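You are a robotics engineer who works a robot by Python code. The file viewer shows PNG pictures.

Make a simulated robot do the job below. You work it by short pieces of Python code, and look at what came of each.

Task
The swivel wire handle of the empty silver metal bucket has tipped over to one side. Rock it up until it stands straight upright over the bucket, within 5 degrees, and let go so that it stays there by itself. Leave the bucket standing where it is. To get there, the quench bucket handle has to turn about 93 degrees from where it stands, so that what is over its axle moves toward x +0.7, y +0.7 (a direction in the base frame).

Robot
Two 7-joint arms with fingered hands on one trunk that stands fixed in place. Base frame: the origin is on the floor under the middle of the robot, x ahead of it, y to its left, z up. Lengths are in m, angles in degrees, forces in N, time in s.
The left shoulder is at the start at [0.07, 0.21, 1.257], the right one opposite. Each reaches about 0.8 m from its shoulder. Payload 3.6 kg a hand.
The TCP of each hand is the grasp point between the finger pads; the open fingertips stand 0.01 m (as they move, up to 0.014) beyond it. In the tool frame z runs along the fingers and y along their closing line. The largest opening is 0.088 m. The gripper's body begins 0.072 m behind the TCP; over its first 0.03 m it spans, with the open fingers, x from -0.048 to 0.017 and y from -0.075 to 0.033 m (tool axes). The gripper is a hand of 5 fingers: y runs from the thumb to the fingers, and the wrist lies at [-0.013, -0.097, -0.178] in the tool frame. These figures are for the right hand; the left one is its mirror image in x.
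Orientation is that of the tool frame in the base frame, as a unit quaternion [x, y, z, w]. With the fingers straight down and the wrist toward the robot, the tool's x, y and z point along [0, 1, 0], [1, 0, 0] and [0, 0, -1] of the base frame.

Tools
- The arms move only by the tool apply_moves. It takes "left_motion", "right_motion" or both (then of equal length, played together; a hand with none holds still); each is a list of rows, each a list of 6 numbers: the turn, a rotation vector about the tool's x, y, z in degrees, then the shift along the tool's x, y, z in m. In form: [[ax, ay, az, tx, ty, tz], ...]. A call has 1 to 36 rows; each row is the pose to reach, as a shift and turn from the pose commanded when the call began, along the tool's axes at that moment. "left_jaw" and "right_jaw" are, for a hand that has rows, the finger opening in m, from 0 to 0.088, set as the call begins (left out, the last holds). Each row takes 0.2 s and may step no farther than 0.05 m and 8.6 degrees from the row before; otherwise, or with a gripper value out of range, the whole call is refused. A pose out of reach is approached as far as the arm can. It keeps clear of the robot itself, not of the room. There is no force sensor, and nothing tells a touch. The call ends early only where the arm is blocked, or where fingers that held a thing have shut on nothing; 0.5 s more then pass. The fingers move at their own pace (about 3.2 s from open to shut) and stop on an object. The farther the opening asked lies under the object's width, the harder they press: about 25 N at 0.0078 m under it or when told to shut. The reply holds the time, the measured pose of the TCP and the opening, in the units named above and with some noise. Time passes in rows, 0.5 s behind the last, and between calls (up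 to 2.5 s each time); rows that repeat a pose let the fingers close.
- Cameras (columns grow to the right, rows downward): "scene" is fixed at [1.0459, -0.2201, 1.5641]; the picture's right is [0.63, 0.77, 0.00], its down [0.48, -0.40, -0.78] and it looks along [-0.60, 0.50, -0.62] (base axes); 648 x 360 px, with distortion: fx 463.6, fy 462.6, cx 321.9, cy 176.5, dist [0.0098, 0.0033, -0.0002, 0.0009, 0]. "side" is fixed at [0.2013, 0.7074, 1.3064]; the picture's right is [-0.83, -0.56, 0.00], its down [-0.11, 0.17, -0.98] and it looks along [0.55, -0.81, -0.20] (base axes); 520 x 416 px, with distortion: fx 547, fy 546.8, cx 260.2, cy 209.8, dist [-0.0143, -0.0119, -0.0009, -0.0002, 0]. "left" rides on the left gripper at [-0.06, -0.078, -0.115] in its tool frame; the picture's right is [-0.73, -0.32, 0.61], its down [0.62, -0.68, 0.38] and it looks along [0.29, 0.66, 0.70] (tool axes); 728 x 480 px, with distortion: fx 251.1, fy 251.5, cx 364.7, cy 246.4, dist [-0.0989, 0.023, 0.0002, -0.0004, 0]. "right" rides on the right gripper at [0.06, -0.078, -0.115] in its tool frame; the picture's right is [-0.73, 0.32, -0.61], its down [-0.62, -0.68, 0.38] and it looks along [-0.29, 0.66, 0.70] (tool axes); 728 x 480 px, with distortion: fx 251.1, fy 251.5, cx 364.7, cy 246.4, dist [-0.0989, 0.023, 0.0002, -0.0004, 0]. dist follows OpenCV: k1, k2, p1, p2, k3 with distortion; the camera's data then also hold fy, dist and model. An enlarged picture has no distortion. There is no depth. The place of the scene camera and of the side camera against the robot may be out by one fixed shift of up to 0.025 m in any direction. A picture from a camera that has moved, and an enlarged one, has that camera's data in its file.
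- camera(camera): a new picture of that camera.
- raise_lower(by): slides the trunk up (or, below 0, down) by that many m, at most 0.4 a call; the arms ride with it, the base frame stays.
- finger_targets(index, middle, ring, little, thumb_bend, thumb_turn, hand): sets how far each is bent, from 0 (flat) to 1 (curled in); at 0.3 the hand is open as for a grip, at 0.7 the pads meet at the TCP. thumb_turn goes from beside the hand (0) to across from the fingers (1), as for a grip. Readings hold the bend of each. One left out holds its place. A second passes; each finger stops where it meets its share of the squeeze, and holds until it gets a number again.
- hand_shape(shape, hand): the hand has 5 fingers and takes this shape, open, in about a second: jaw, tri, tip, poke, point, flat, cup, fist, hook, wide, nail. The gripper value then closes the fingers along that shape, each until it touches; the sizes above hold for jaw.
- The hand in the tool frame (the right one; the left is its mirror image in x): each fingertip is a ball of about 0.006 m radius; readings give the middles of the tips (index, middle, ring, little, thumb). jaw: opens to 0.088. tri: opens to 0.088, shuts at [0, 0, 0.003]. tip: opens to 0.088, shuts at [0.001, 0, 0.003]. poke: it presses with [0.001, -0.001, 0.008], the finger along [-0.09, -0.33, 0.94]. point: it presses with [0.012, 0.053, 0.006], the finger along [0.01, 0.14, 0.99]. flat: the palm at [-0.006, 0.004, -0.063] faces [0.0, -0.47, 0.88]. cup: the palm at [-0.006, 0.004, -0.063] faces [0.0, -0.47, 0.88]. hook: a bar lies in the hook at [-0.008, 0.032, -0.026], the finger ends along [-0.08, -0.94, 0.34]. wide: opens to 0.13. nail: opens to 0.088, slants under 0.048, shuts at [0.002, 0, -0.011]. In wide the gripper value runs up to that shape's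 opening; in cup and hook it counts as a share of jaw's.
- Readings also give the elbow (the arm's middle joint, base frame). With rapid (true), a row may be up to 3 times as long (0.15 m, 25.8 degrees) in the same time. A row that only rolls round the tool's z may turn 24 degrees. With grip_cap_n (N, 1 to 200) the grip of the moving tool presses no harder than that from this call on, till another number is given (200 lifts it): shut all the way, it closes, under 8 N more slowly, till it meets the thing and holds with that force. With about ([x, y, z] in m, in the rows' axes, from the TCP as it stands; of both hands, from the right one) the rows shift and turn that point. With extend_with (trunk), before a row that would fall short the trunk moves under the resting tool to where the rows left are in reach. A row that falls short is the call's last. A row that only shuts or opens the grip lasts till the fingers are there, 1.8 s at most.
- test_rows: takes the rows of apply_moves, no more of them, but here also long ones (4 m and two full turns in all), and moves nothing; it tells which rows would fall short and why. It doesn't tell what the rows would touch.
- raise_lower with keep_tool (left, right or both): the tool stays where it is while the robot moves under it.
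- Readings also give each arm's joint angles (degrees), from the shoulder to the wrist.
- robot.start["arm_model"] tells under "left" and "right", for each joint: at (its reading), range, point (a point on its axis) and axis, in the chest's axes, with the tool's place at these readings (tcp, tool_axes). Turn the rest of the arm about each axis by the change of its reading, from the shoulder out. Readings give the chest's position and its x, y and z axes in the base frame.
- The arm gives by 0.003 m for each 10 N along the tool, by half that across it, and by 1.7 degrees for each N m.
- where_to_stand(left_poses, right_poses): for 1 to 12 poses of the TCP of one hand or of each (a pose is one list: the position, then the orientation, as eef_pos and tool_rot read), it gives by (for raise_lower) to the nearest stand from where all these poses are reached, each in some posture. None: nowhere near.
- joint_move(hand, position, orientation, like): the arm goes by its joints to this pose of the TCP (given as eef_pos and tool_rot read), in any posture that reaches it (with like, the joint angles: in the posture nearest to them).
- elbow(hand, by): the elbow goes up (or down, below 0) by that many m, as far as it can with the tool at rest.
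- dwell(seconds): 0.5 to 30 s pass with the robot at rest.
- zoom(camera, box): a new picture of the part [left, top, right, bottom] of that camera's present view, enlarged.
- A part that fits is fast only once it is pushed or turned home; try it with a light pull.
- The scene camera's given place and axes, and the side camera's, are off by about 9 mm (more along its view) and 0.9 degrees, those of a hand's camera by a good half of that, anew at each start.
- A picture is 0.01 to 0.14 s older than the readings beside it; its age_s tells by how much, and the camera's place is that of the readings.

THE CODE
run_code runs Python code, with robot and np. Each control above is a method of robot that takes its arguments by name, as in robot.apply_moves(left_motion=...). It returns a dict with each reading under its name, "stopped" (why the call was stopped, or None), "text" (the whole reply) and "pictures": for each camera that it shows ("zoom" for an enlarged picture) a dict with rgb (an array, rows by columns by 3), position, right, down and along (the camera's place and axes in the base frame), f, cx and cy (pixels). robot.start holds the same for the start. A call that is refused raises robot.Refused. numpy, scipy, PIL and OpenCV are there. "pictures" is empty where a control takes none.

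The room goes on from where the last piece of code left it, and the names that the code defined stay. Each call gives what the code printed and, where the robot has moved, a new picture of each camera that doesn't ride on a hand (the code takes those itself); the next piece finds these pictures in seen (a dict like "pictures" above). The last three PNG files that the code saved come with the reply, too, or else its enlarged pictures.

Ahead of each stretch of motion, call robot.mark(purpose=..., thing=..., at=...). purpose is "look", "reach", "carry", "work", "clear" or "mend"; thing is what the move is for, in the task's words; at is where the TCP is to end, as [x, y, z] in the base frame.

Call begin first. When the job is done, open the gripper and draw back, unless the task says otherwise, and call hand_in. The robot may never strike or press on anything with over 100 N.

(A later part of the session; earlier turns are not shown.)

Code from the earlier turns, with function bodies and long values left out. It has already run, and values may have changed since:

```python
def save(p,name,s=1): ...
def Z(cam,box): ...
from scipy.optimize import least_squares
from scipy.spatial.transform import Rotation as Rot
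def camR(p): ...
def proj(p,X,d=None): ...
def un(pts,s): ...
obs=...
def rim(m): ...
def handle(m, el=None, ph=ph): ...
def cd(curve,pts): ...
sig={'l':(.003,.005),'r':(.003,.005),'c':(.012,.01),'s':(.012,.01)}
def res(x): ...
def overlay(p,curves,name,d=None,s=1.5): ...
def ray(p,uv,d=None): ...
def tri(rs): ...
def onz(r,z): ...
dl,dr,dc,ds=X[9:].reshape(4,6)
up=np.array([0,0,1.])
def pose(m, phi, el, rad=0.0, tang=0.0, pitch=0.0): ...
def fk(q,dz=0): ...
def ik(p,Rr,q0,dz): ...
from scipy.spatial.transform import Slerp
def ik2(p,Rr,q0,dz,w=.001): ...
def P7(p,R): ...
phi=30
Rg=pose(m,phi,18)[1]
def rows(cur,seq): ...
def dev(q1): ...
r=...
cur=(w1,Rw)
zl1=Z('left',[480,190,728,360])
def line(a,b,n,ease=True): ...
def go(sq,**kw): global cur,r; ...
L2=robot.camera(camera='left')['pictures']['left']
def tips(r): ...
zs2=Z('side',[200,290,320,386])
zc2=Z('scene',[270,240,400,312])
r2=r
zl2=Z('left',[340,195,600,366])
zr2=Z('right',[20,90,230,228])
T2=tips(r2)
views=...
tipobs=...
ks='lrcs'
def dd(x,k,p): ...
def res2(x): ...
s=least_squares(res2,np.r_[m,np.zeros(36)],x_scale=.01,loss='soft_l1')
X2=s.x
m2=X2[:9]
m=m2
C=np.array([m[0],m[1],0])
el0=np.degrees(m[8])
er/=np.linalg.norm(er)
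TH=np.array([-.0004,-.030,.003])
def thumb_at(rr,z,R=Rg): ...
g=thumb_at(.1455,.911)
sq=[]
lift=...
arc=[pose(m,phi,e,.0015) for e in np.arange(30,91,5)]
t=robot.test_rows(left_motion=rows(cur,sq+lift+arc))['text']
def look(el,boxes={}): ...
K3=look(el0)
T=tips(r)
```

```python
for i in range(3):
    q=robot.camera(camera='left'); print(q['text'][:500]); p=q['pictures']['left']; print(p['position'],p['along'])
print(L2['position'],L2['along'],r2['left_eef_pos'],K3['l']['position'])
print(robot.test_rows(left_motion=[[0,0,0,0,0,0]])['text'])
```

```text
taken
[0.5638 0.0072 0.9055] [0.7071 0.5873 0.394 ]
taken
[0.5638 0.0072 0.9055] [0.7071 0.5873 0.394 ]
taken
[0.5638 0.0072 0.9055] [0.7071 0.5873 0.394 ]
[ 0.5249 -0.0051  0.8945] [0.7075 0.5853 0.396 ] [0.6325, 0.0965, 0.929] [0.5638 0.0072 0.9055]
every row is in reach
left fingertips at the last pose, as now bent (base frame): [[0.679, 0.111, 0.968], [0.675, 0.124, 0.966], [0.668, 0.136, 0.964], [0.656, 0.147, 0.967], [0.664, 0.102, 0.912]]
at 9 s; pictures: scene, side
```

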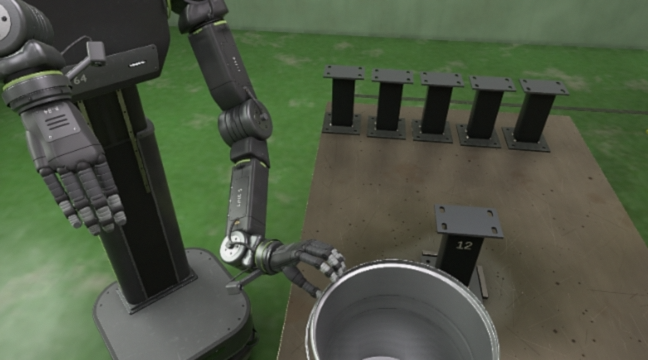

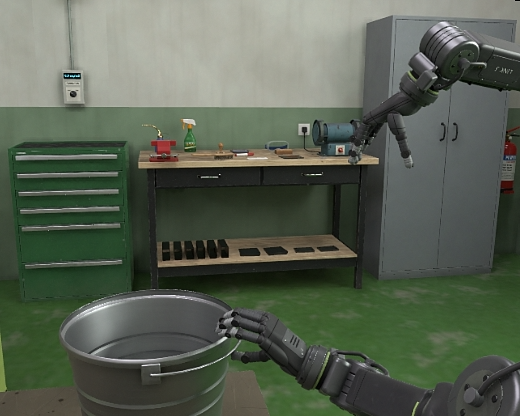

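```python
lift=[thumb_at(rr,z) for rr,z in ((.146,.915),(.147,.921),(.1482,.928),(.1487,.935),(.1487,.942),(.1483,.949),(.146,.955))]
Rl=pose(m,phi,20)[1]
lift.append(thumb_at(.142,.960,Rl))
robot.mark(purpose='work',thing='swivel wire handle of the bucket',at=[float(a) for a in lift[-1][0]])
go(lift)
K4=look(17.5,{'s':[170,260,290,356],'r':[20,70,230,208]})
T=tips(r); print(np.c_[np.linalg.norm((T-C)[:,:2],axis=1),T[:,2]].round(4))
```

```text
stopped None cmd [0.6729 0.1099 0.989 ] [0.437 0.676 0.433 0.406]
t: 10.7
left_eef_pos: [0.6717, 0.1095, 0.988]
left_tool_rot: [0.438, 0.676, 0.433, 0.404]
left_finger_gap: 0.0457
left_shape: jaw
left_bend: [0.49, 0.49, 0.49, 0.49, 0.5, 1.0]
left_fingertips: [[-0.0052, 0.0288, 0.0033], [0.0091, 0.0287, 0.0033], [0.0226, 0.0286, -0.0006], [0.0363, 0.0305, -0.0101], [0.0002, -0.0302, 0.0022]]
left_joint angles: [32.6, 8.5, -51.2, 66.2, -84.6, -65.2, 117.5]
left_elbow: [0.2529, 0.2335, 1.009]
left joints allow a turn about the tool's z of: [260.0, -60.0]
trunk travel left (down, up): [-0.793, 0.147]
chest position: [0.0037, -0.0003, 1.2566]
chest axes: [[1.0, 0.0, -0.003], [0.0, 1.0, 0.0005], [0.003, -0.0005, 1.0]]
[[0.1255 1.0149]
 [0.1273 1.0125]
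 [0.1339 1.0113]
 [0.1464 1.0136]
 [0.1442 0.9589]]
at 11 s; pictures: scene, side, kl.png, ks.png, kr.png
```

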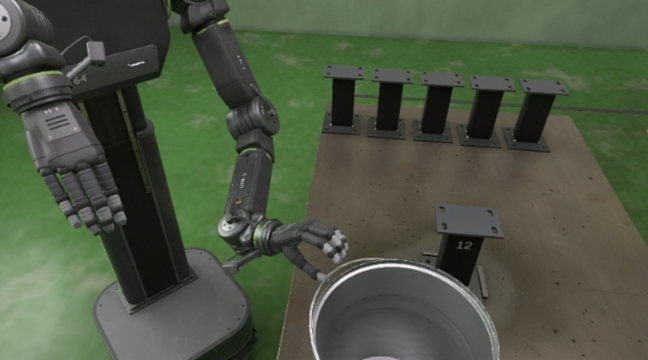

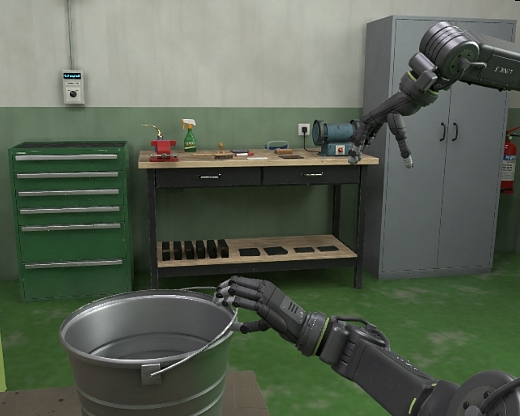

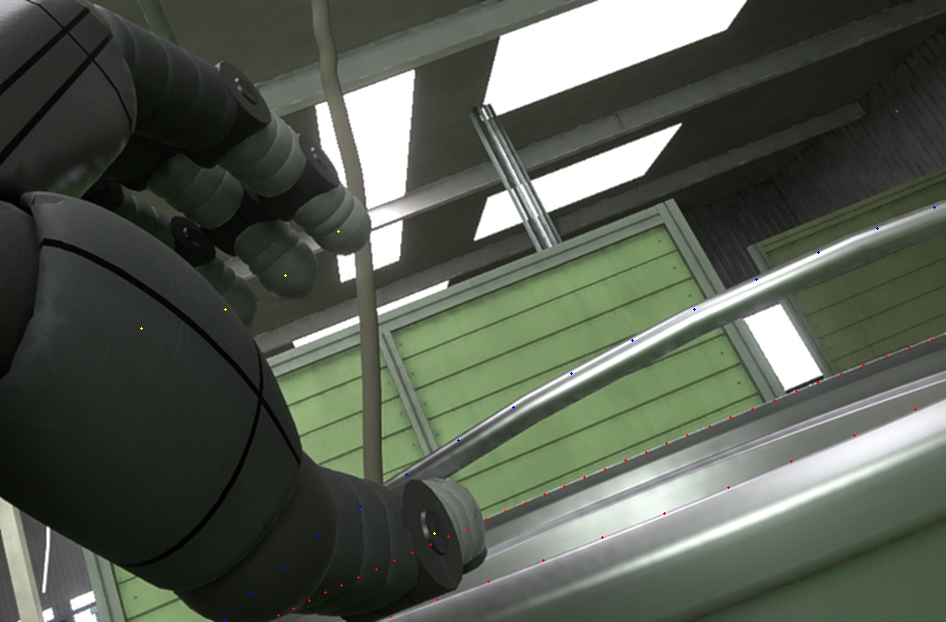

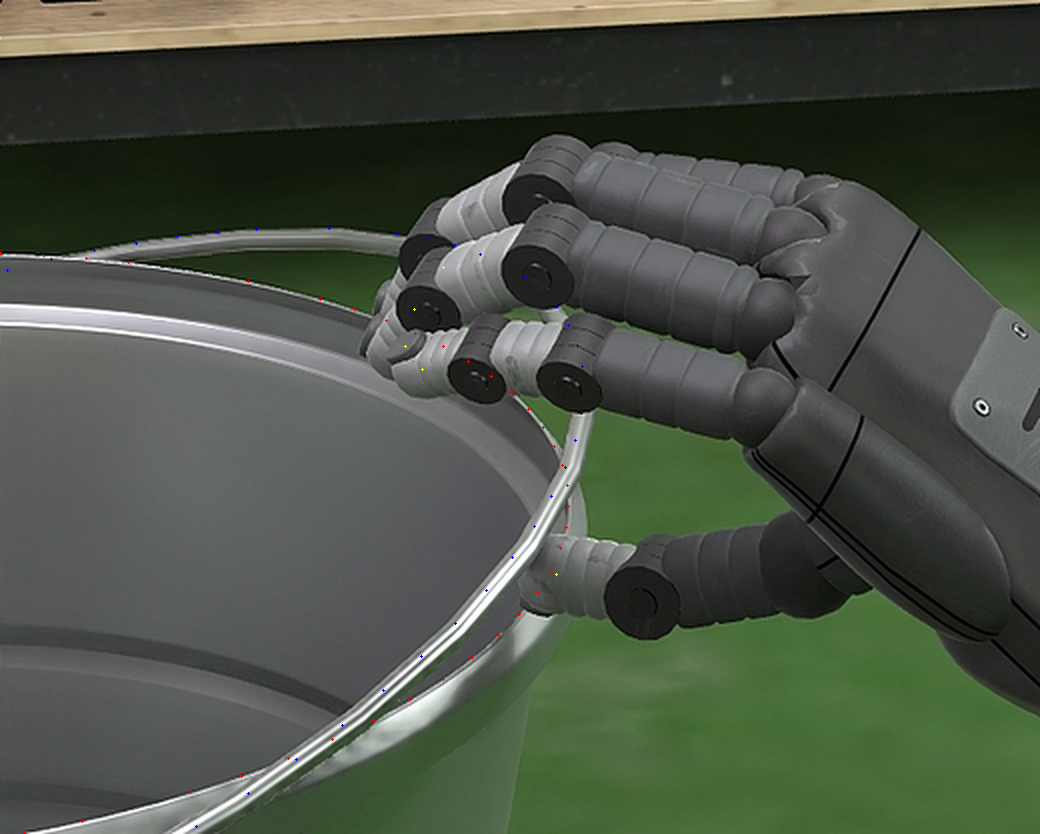

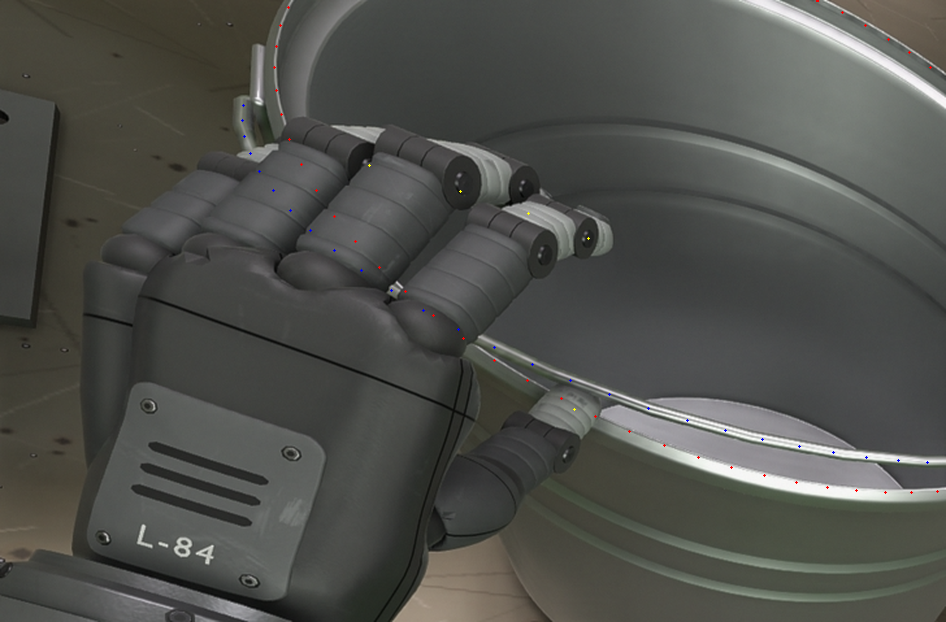

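```python
els=[28,29.5,31.5,34,37,40,43.5,47,51,55,59,63,67,71,74,76]
rads=[-.001,-.002,-.002,-.0015,-.001,-.0005]+[0]*10
sq=[]
for i,(e,ra) in enumerate(zip(els,rads)):
    lag=max(0,5.5-1.5*i)
    sq.append((pose(m,phi,e,ra)[0],pose(m,phi,e-lag)[1]))
t=robot.test_rows(left_motion=rows(cur,sq+[pose(m,phi,83),pose(m,phi,92)]))['text']; print(t)
if 'every row' in t:
    robot.mark(purpose='work',thing='swivel wire handle of the bucket',at=[float(a) for a in sq[-1][0]])
    go(sq,left_jaw=.004,grip_cap_n=8)
K5=look(76,{'s':[45,205,275,389],'r':[20,0,330,204]})
```

```text
every row is in reach
left fingertips at the last pose, as now bent (base frame): [[0.781, 0.212, 1.056], [0.772, 0.22, 1.049], [0.762, 0.23, 1.044], [0.752, 0.243, 1.046], [0.736, 0.173, 1.056]]
stopped None cmd [0.7318 0.1703 1.053 ] [0.392 0.876 0.012 0.282]
t: 14.4
left_eef_pos: [0.7311, 0.171, 1.0527]
left_tool_rot: [0.392, 0.876, 0.011, 0.282]
left_finger_gap: 0.0005
left_shape: jaw
left_bend: [0.71, 0.71, 0.72, 0.72, 0.62, 1.0]
left_fingertips: [[-0.0046, -0.002, 0.0015], [0.0096, 0.0008, 0.0026], [0.0222, -0.0003, 0.0002], [0.0356, 0.0007, -0.0102], [0.0, -0.0173, 0.0023]]
left_joint angles: [46.9, 9.1, -24.3, 76.3, -10.0, -69.8, 73.6]
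left_elbow: [0.31, 0.2443, 1.0694]
left joints allow a turn about the tool's z of: [70.0, -70.0]
trunk travel left (down, up): [-0.793, 0.147]
chest position: [0.0039, -0.0003, 1.2567]
chest axes: [[1.0, 0.0001, -0.0032], [-0.0001, 1.0, 0.0006], [0.0032, -0.0006, 1.0]]
at 14 s; pictures: scene, side, kl.png, ks.png, kr.png
```

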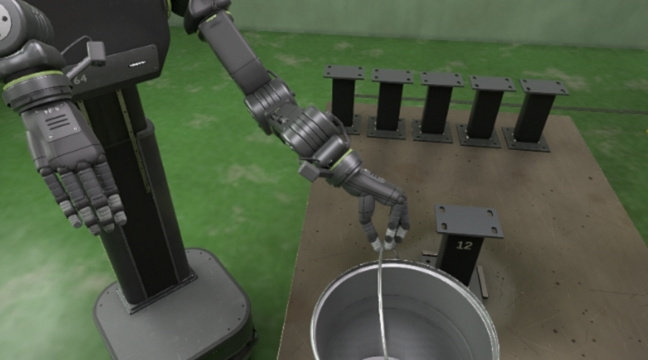

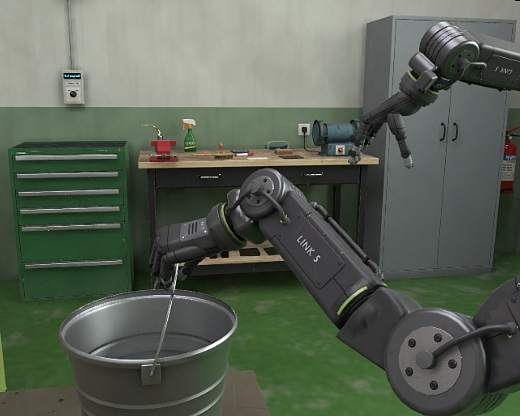

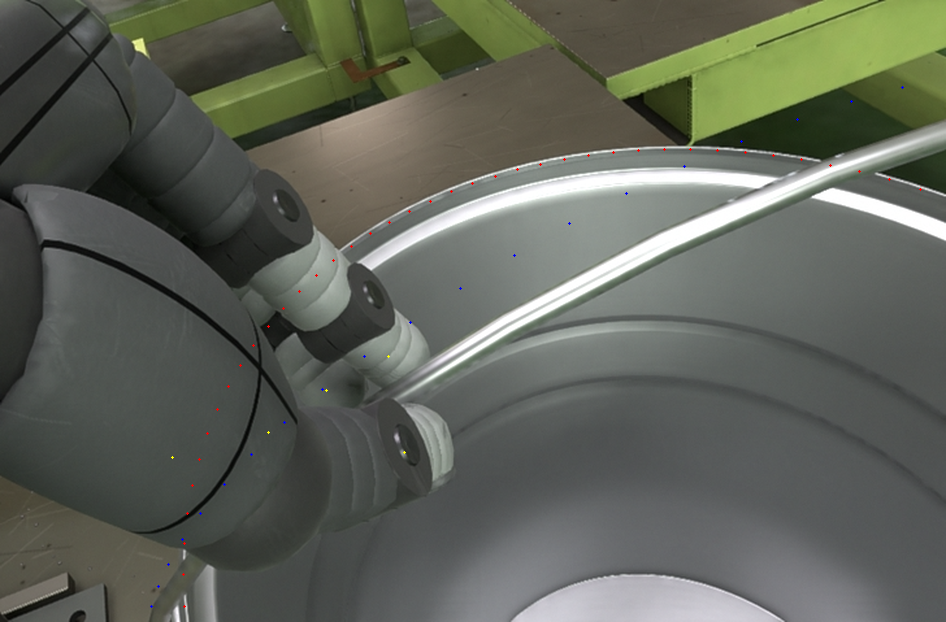

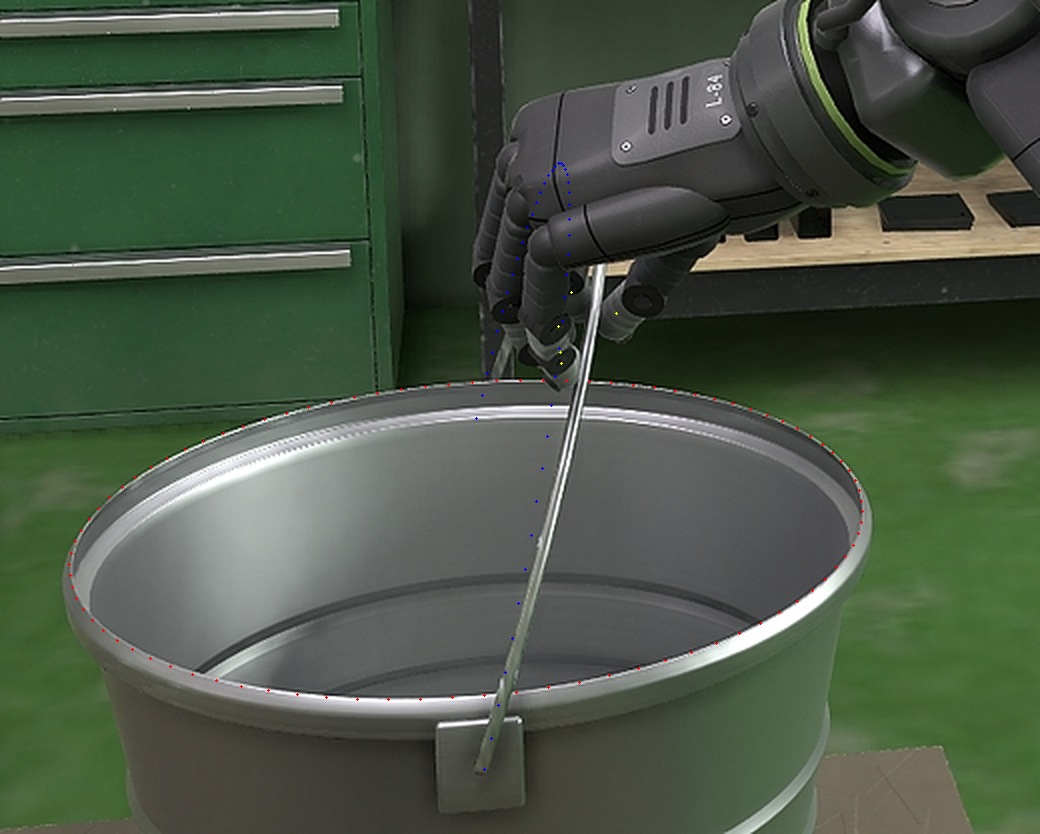

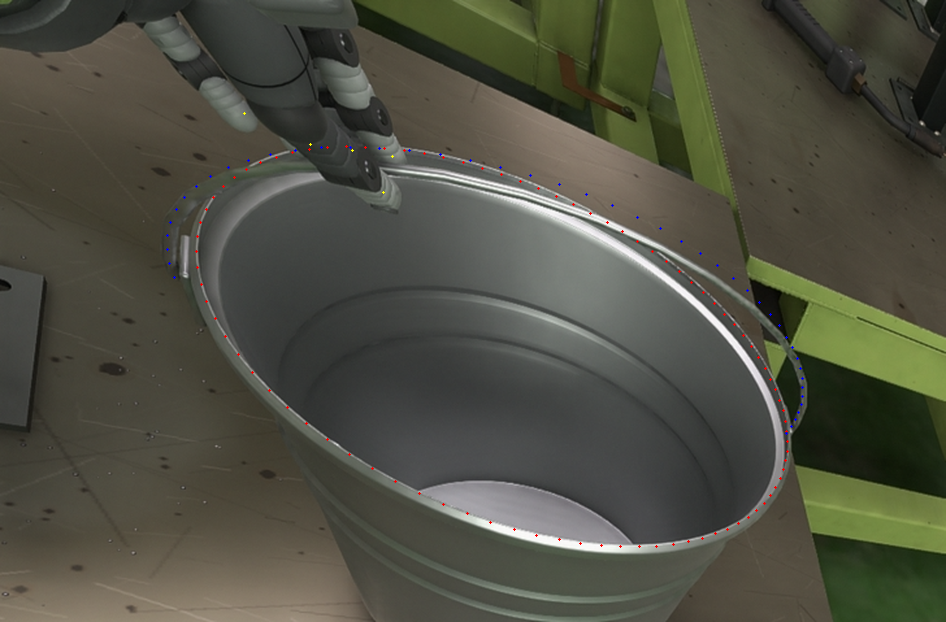

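```python
def fit_el(p,k,pts,s_,e0=80):
    s=least_squares(lambda e: cd(proj(p,handle(m,np.radians(e[0])),dd(X2,k,p)),un(pts,s_)),[e0]); return s.x[0].round(2),s.fun.round(1)
print(fit_el(K5['s'],'s',[(508,680),(540,560),(565,470),(585,370),(598,280)],2,72))
print(fit_el(K5['l'],'l',[(400,392),(500,330),(660,243),(830,173),(930,141)],1.3,72))
print(fit_el(K5['r'],'r',[(450,178),(550,202),(650,241),(740,293)],1.3,72))
print(fit_el(seen['scene'],'c',[(381,255),(380,280),(381,320),(385,355)],1,72))
print(robot.test_rows(left_motion=rows(cur,[pose(m,phi,e) for e in (80,85,90,94,97)]+[pose(m,phi,94,.06)]))['text'])
```

```text
(np.float64(71.6), array([-1.5, -1.5,  0.5,  0.5,  0.3]))
(np.float64(71.74), array([-1.2, -0.9, -1.9,  1. ,  3. ]))
(np.float64(72.29), array([ 1.1,  0.4, -0.2, -2.4]))
(np.float64(71.61), array([-1.2, -0.9,  0.8,  1.4]))
every row is in reach
left fingertips at the last pose, as now bent (base frame): [[0.743, 0.217, 1.109], [0.736, 0.227, 1.101], [0.726, 0.235, 1.097], [0.714, 0.247, 1.099], [0.73, 0.209, 1.107]]
at 14 s; pictures: scene, side
```

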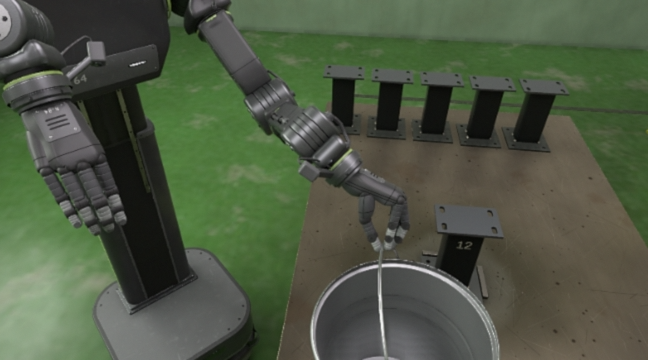

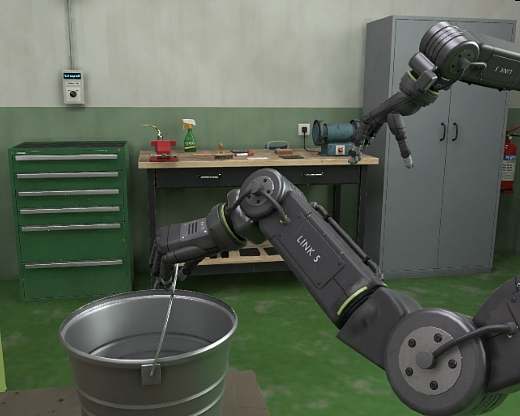

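```python
sq=[pose(m,phi,e) for e in (78,81.5,85.5,89,92,93.7,94.3)]
robot.mark(purpose='work',thing='swivel wire handle of the bucket',at=[float(a) for a in sq[-1][0]])
go(sq)
K6=look(90,{'s':[45,205,275,389],'r':[20,0,330,204]})
```

```text
stopped None cmd [0.7599 0.1989 1.0564] [ 0.356  0.897 -0.131  0.226]
t: 17.0
left_eef_pos: [0.7618, 0.1989, 1.0565]
left_tool_rot: [0.358, 0.896, -0.132, 0.227]
left_finger_gap: 0.0004
left_shape: jaw
left_bend: [0.71, 0.71, 0.72, 0.72, 0.62, 1.0]
left_fingertips: [[-0.0056, -0.0009, 0.0017], [0.0096, 0.0008, 0.0026], [0.0222, -0.0003, 0.0002], [0.0356, 0.0007, -0.0102], [0.0003, -0.0166, 0.0031]]
left_joint angles: [61.4, 12.3, -26.0, 55.4, 13.8, -70.6, 70.8]
left_elbow: [0.3485, 0.2661, 1.1367]
left joints allow a turn about the tool's z of: [80.0, -30.0]
trunk travel left (down, up): [-0.793, 0.147]
chest position: [0.0045, -0.0012, 1.2567]
chest axes: [[1.0, 0.0, -0.0037], [0.0, 1.0, 0.0003], [0.0037, -0.0003, 1.0]]
at 17 s; pictures: scene, side, kl.png, ks.png, kr.png
```

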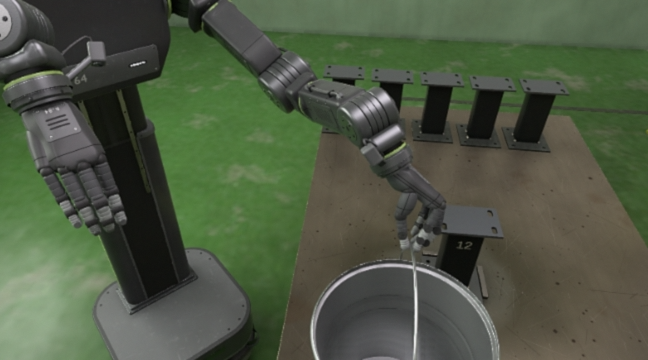

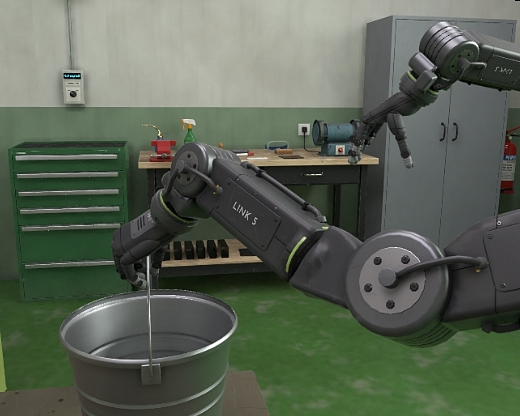

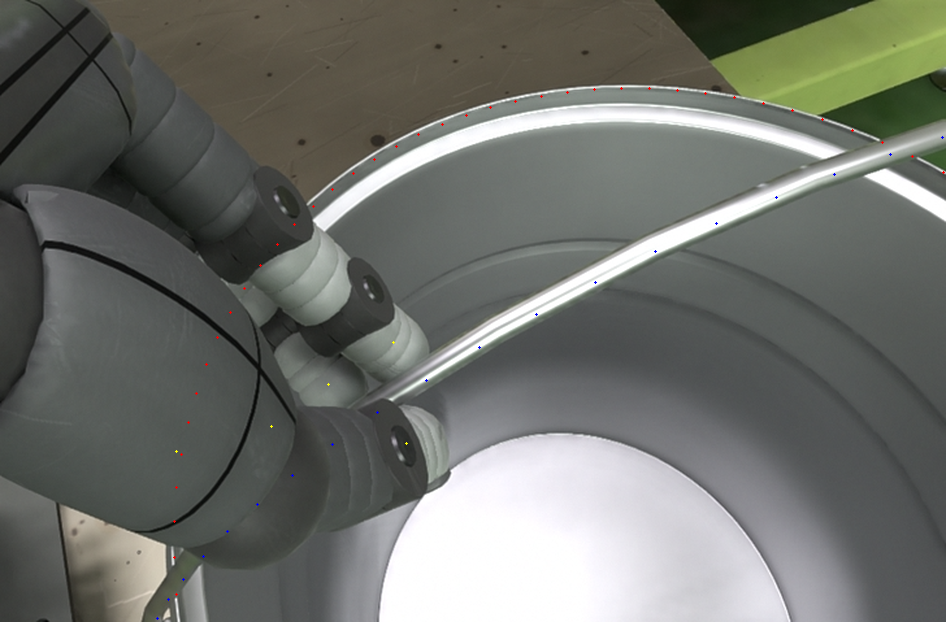

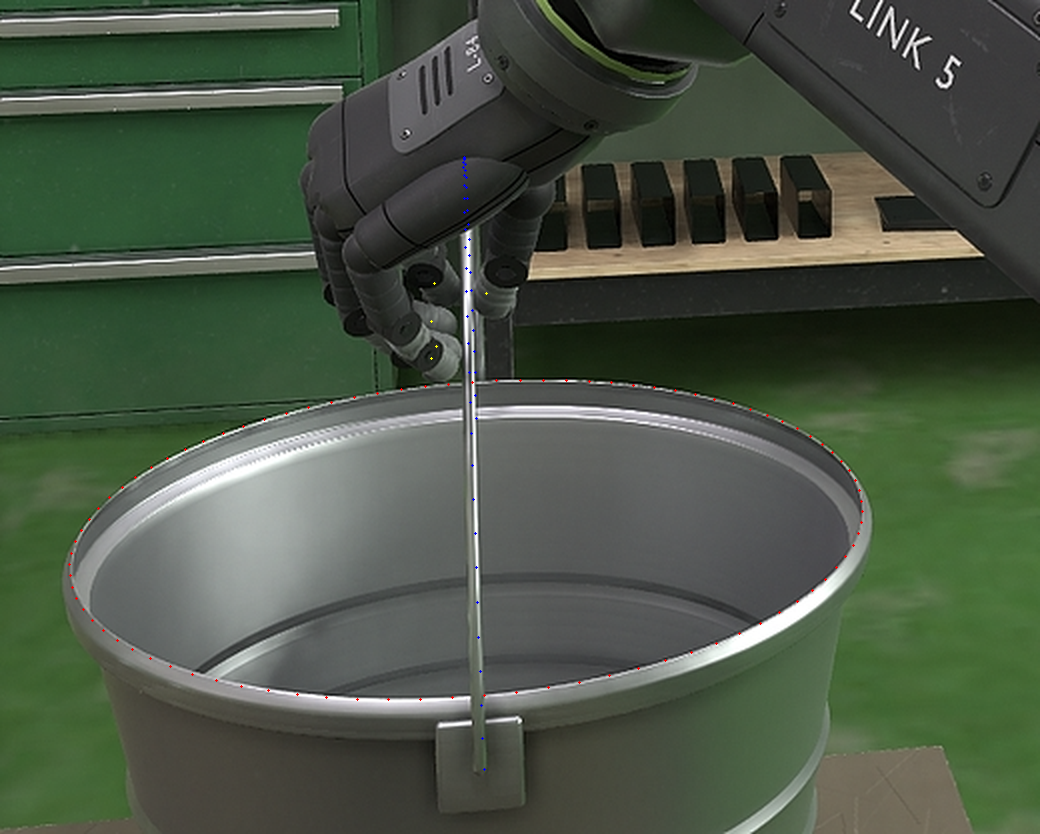

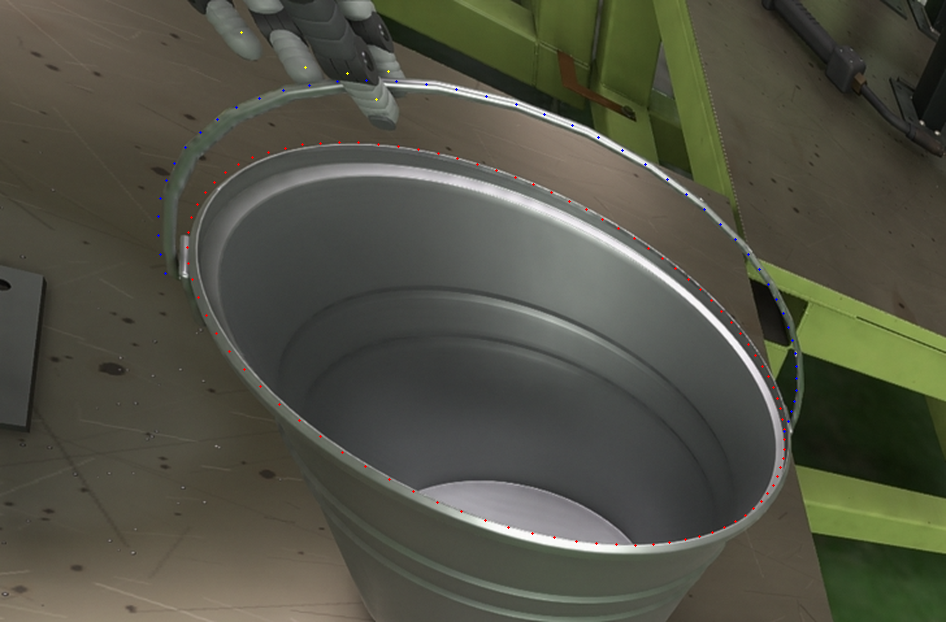

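```python
robot.mark(purpose='clear',thing='swivel wire handle of the bucket',at=[float(a) for a in cur[0]])
go([cur],left_jaw=.06)
K7=look(90,{'s':[45,205,275,389],'r':[20,0,330,204]})
```

```text
stopped None cmd [0.7599 0.1989 1.0564] [ 0.356  0.897 -0.131  0.226]
t: 18.1
left_eef_pos: [0.7615, 0.199, 1.0565]
left_tool_rot: [0.357, 0.897, -0.132, 0.226]
left_finger_gap: 0.0587
left_shape: jaw
left_bend: [0.43, 0.43, 0.43, 0.43, 0.44, 0.99]
left_fingertips: [[-0.0047, 0.0365, 0.0031], [0.0085, 0.0363, 0.0026], [0.0227, 0.0357, 0.0007], [0.0354, 0.0374, -0.011], [-0.0002, -0.037, 0.0016]]
left_joint angles: [61.4, 12.4, -26.0, 55.4, 13.8, -70.6, 70.8]
left_elbow: [0.3485, 0.2661, 1.1367]
left joints allow a turn about the tool's z of: [80.0, -30.0]
trunk travel left (down, up): [-0.793, 0.147]
chest position: [0.0043, -0.0012, 1.2567]
chest axes: [[1.0, 0.0, -0.0035], [0.0, 1.0, 0.0003], [0.0035, -0.0003, 1.0]]
at 18 s; pictures: scene, side, kl.png, ks.png, kr.png
```

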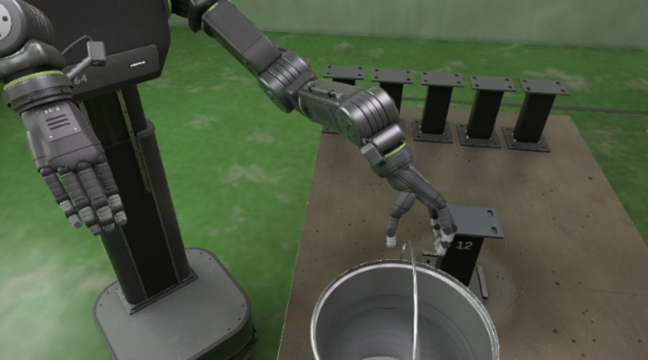

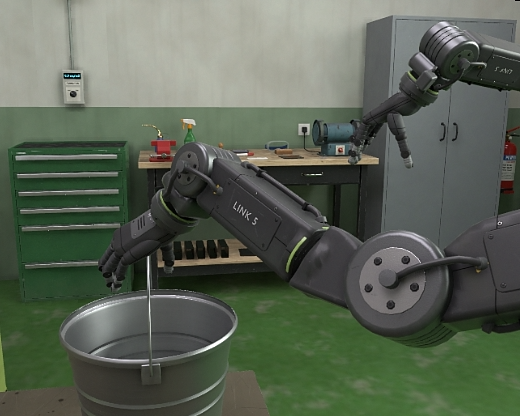

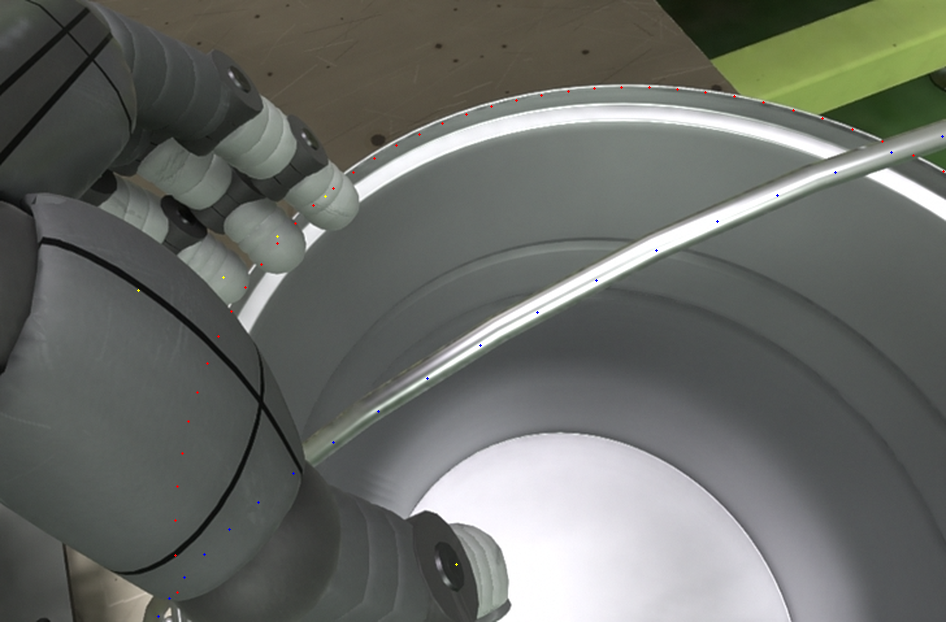

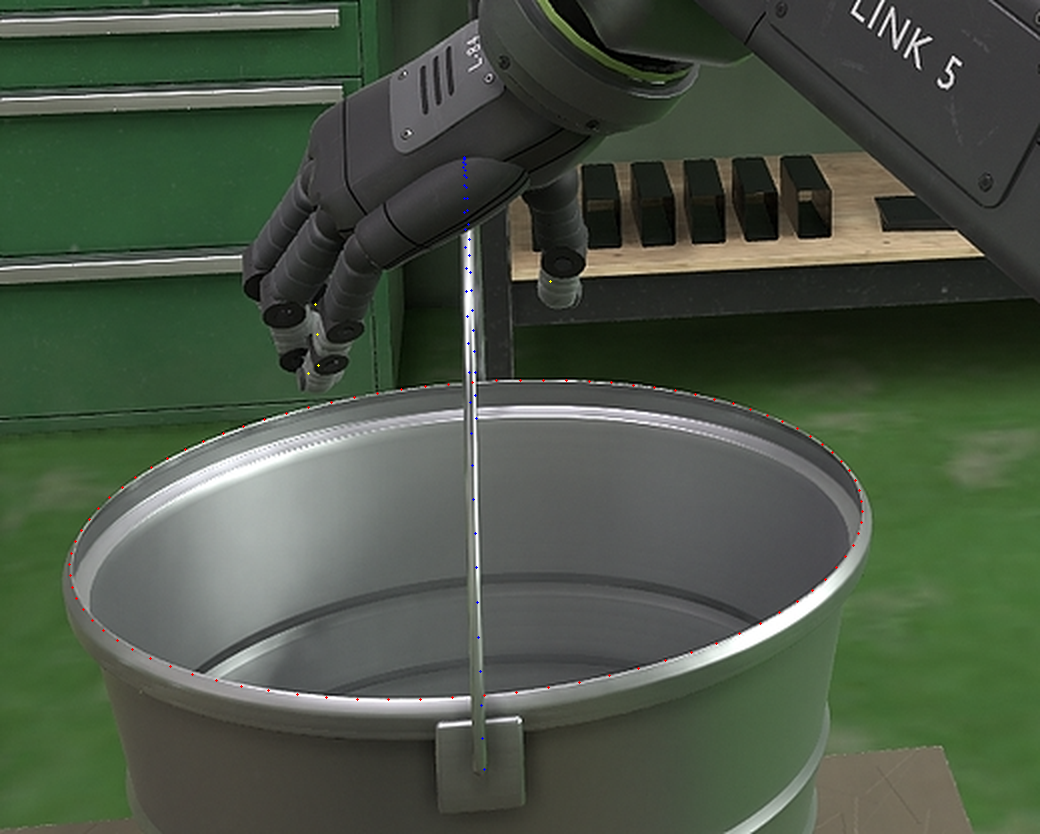

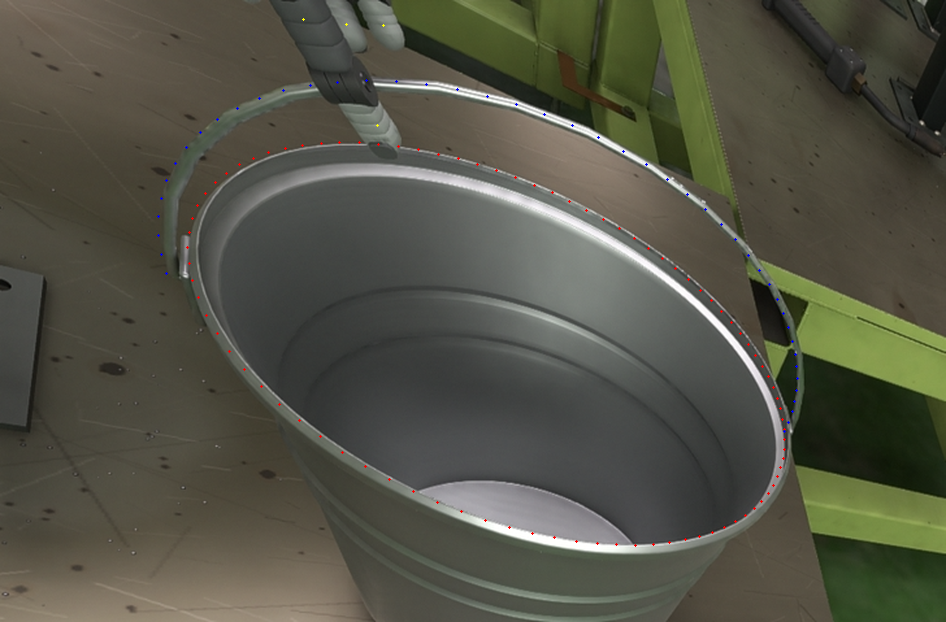

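```python
p0=cur[0]; p1=p0+cur[1].apply([0,0,-.10]); p2=np.array([.645,.245,1.16]); R2=pose(m,phi,72)[1]
s_=Slerp([0,1],Rot.concatenate([cur[1],R2])); T=np.linspace(0,1,9)[1:]; T=T*T*(3-2*T)
sq=[((1-t)**2*p0+2*t*(1-t)*p1+t*t*p2,s_(t*t)) for t in T]
H=handle(m,np.pi/2); ft=np.array(r['left_fingertips'])
print([round(np.linalg.norm((p+R.apply(ft))[:,None]-H[None],axis=2).min(),3) for p,R in sq])
t=robot.test_rows(left_motion=rows(cur,sq))['text']; print(t)
if 'every row' in t:
    robot.mark(purpose='clear',thing='swivel wire handle of the bucket',at=[float(a) for a in p2])
    go(sq,left_jaw=.088)
K8=look(90,{'s':[45,205,275,389],'r':[20,0,330,204],'l':[300,60,650,290]})
```

```text
[np.float64(0.029), np.float64(0.04), np.float64(0.064), np.float64(0.092), np.float64(0.115), np.float64(0.136), np.float64(0.15), np.float64(0.156)]
every row is in reach
left fingertips at the last pose, as now bent (base frame): [[0.673, 0.265, 1.171], [0.666, 0.276, 1.164], [0.658, 0.286, 1.159], [0.646, 0.298, 1.164], [0.621, 0.22, 1.147]]
stopped None cmd [0.645 0.245 1.16 ] [0.398 0.868 0.043 0.294]
t: 21.0
left_eef_pos: [0.6458, 0.2458, 1.1611]
left_tool_rot: [0.396, 0.869, 0.043, 0.294]
left_finger_gap: 0.088
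left_shape: jaw
left_bend: [0.3, 0.3, 0.3, 0.34, 0.3, 0.97]
left_fingertips: [[-0.0051, 0.0502, 0.0019], [0.0101, 0.0508, 0.0028], [0.0226, 0.0518, -0.0002], [0.0345, 0.0448, -0.0151], [-0.0003, -0.0496, 0.0012]]
left_joint angles: [75.5, 50.3, -68.3, 106.7, 25.4, -81.2, 103.5]
left_elbow: [0.2791, 0.4312, 1.2088]
left joints allow a turn about the tool's z of: [70.0, 0.0]
trunk travel left (down, up): [-0.793, 0.147]
chest position: [0.0041, 0.0006, 1.2575]
chest axes: [[1.0, 0.0, -0.0031], [0.0, 1.0, -0.0002], [0.0031, 0.0002, 1.0]]
at 21 s; pictures: scene, side, kl.png, ks.png, kr.png
```

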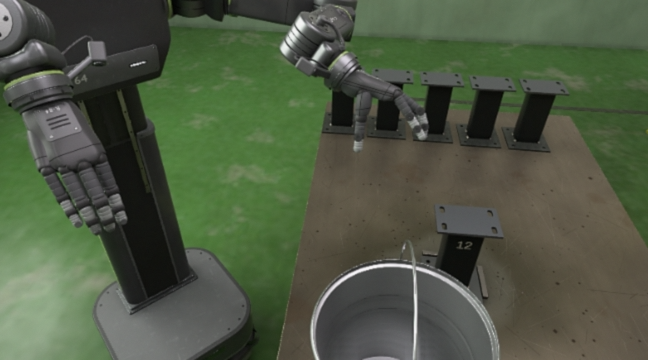

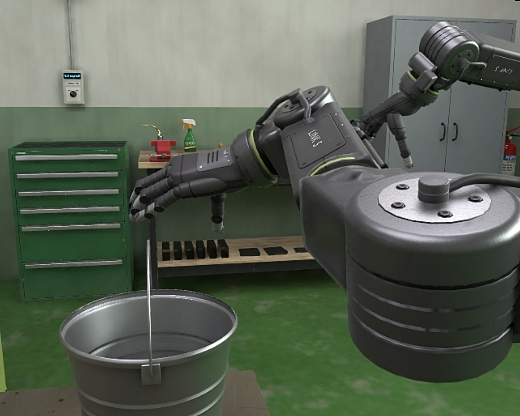

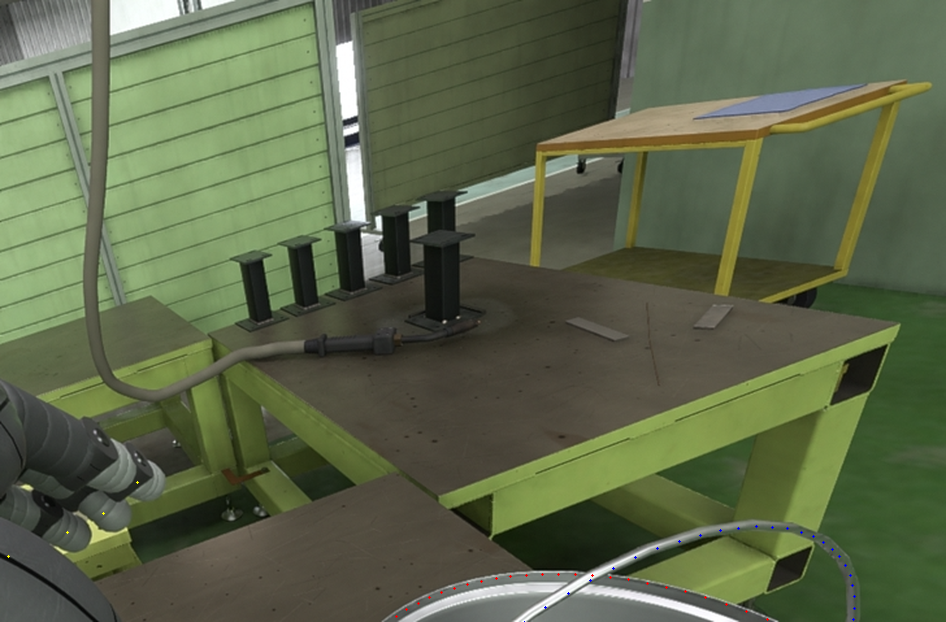

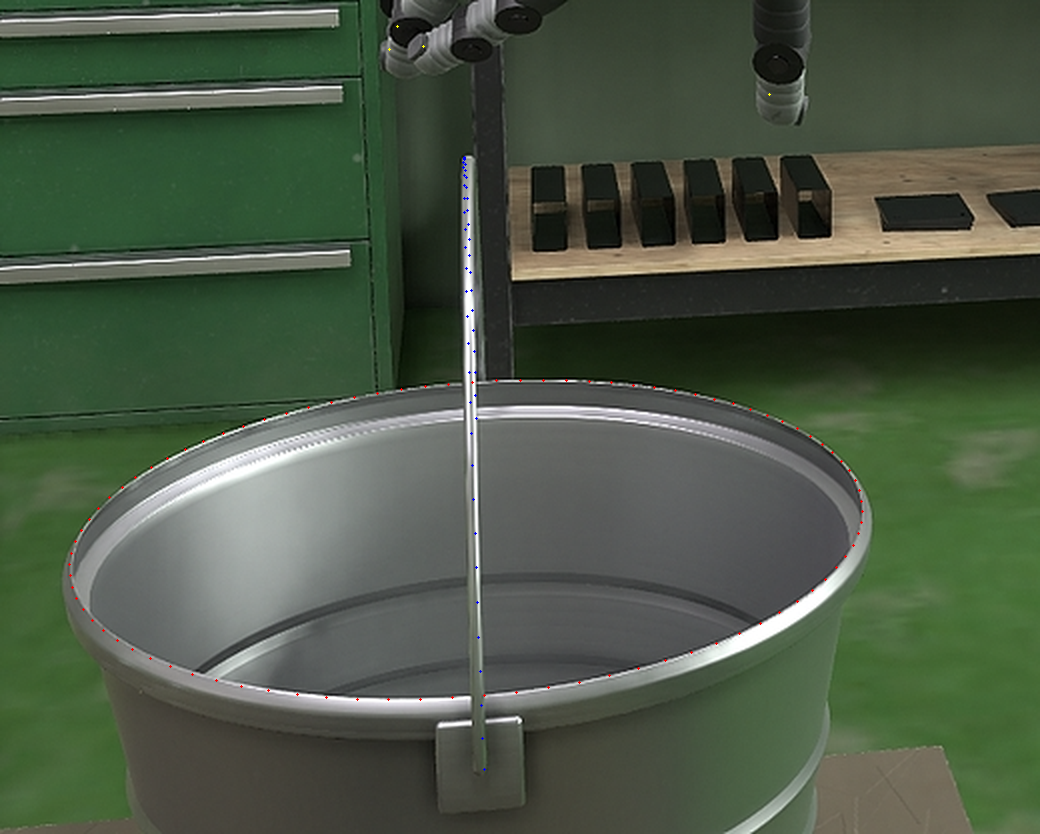

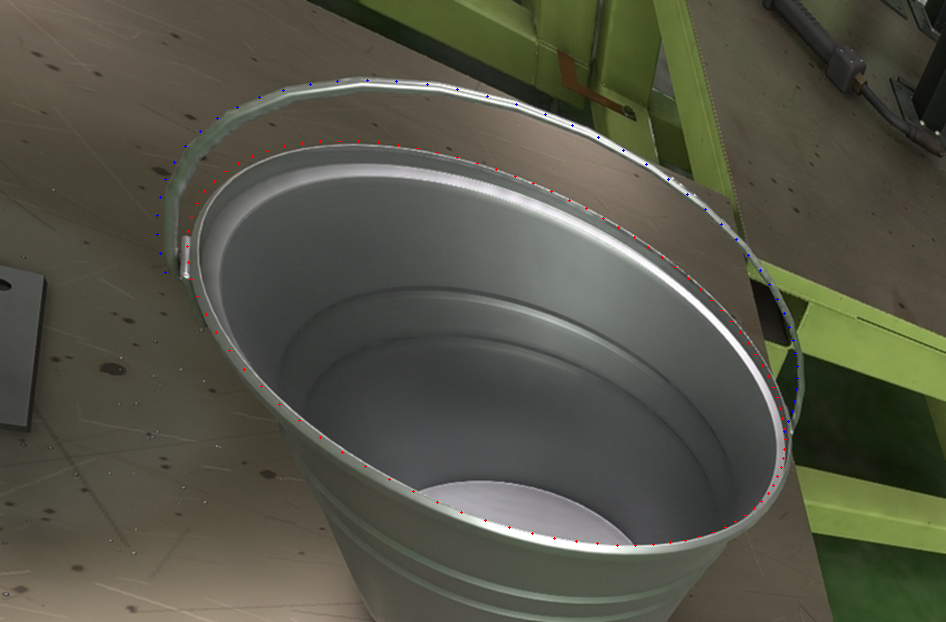

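Request:
hand_in()

```text
Handed in.
```

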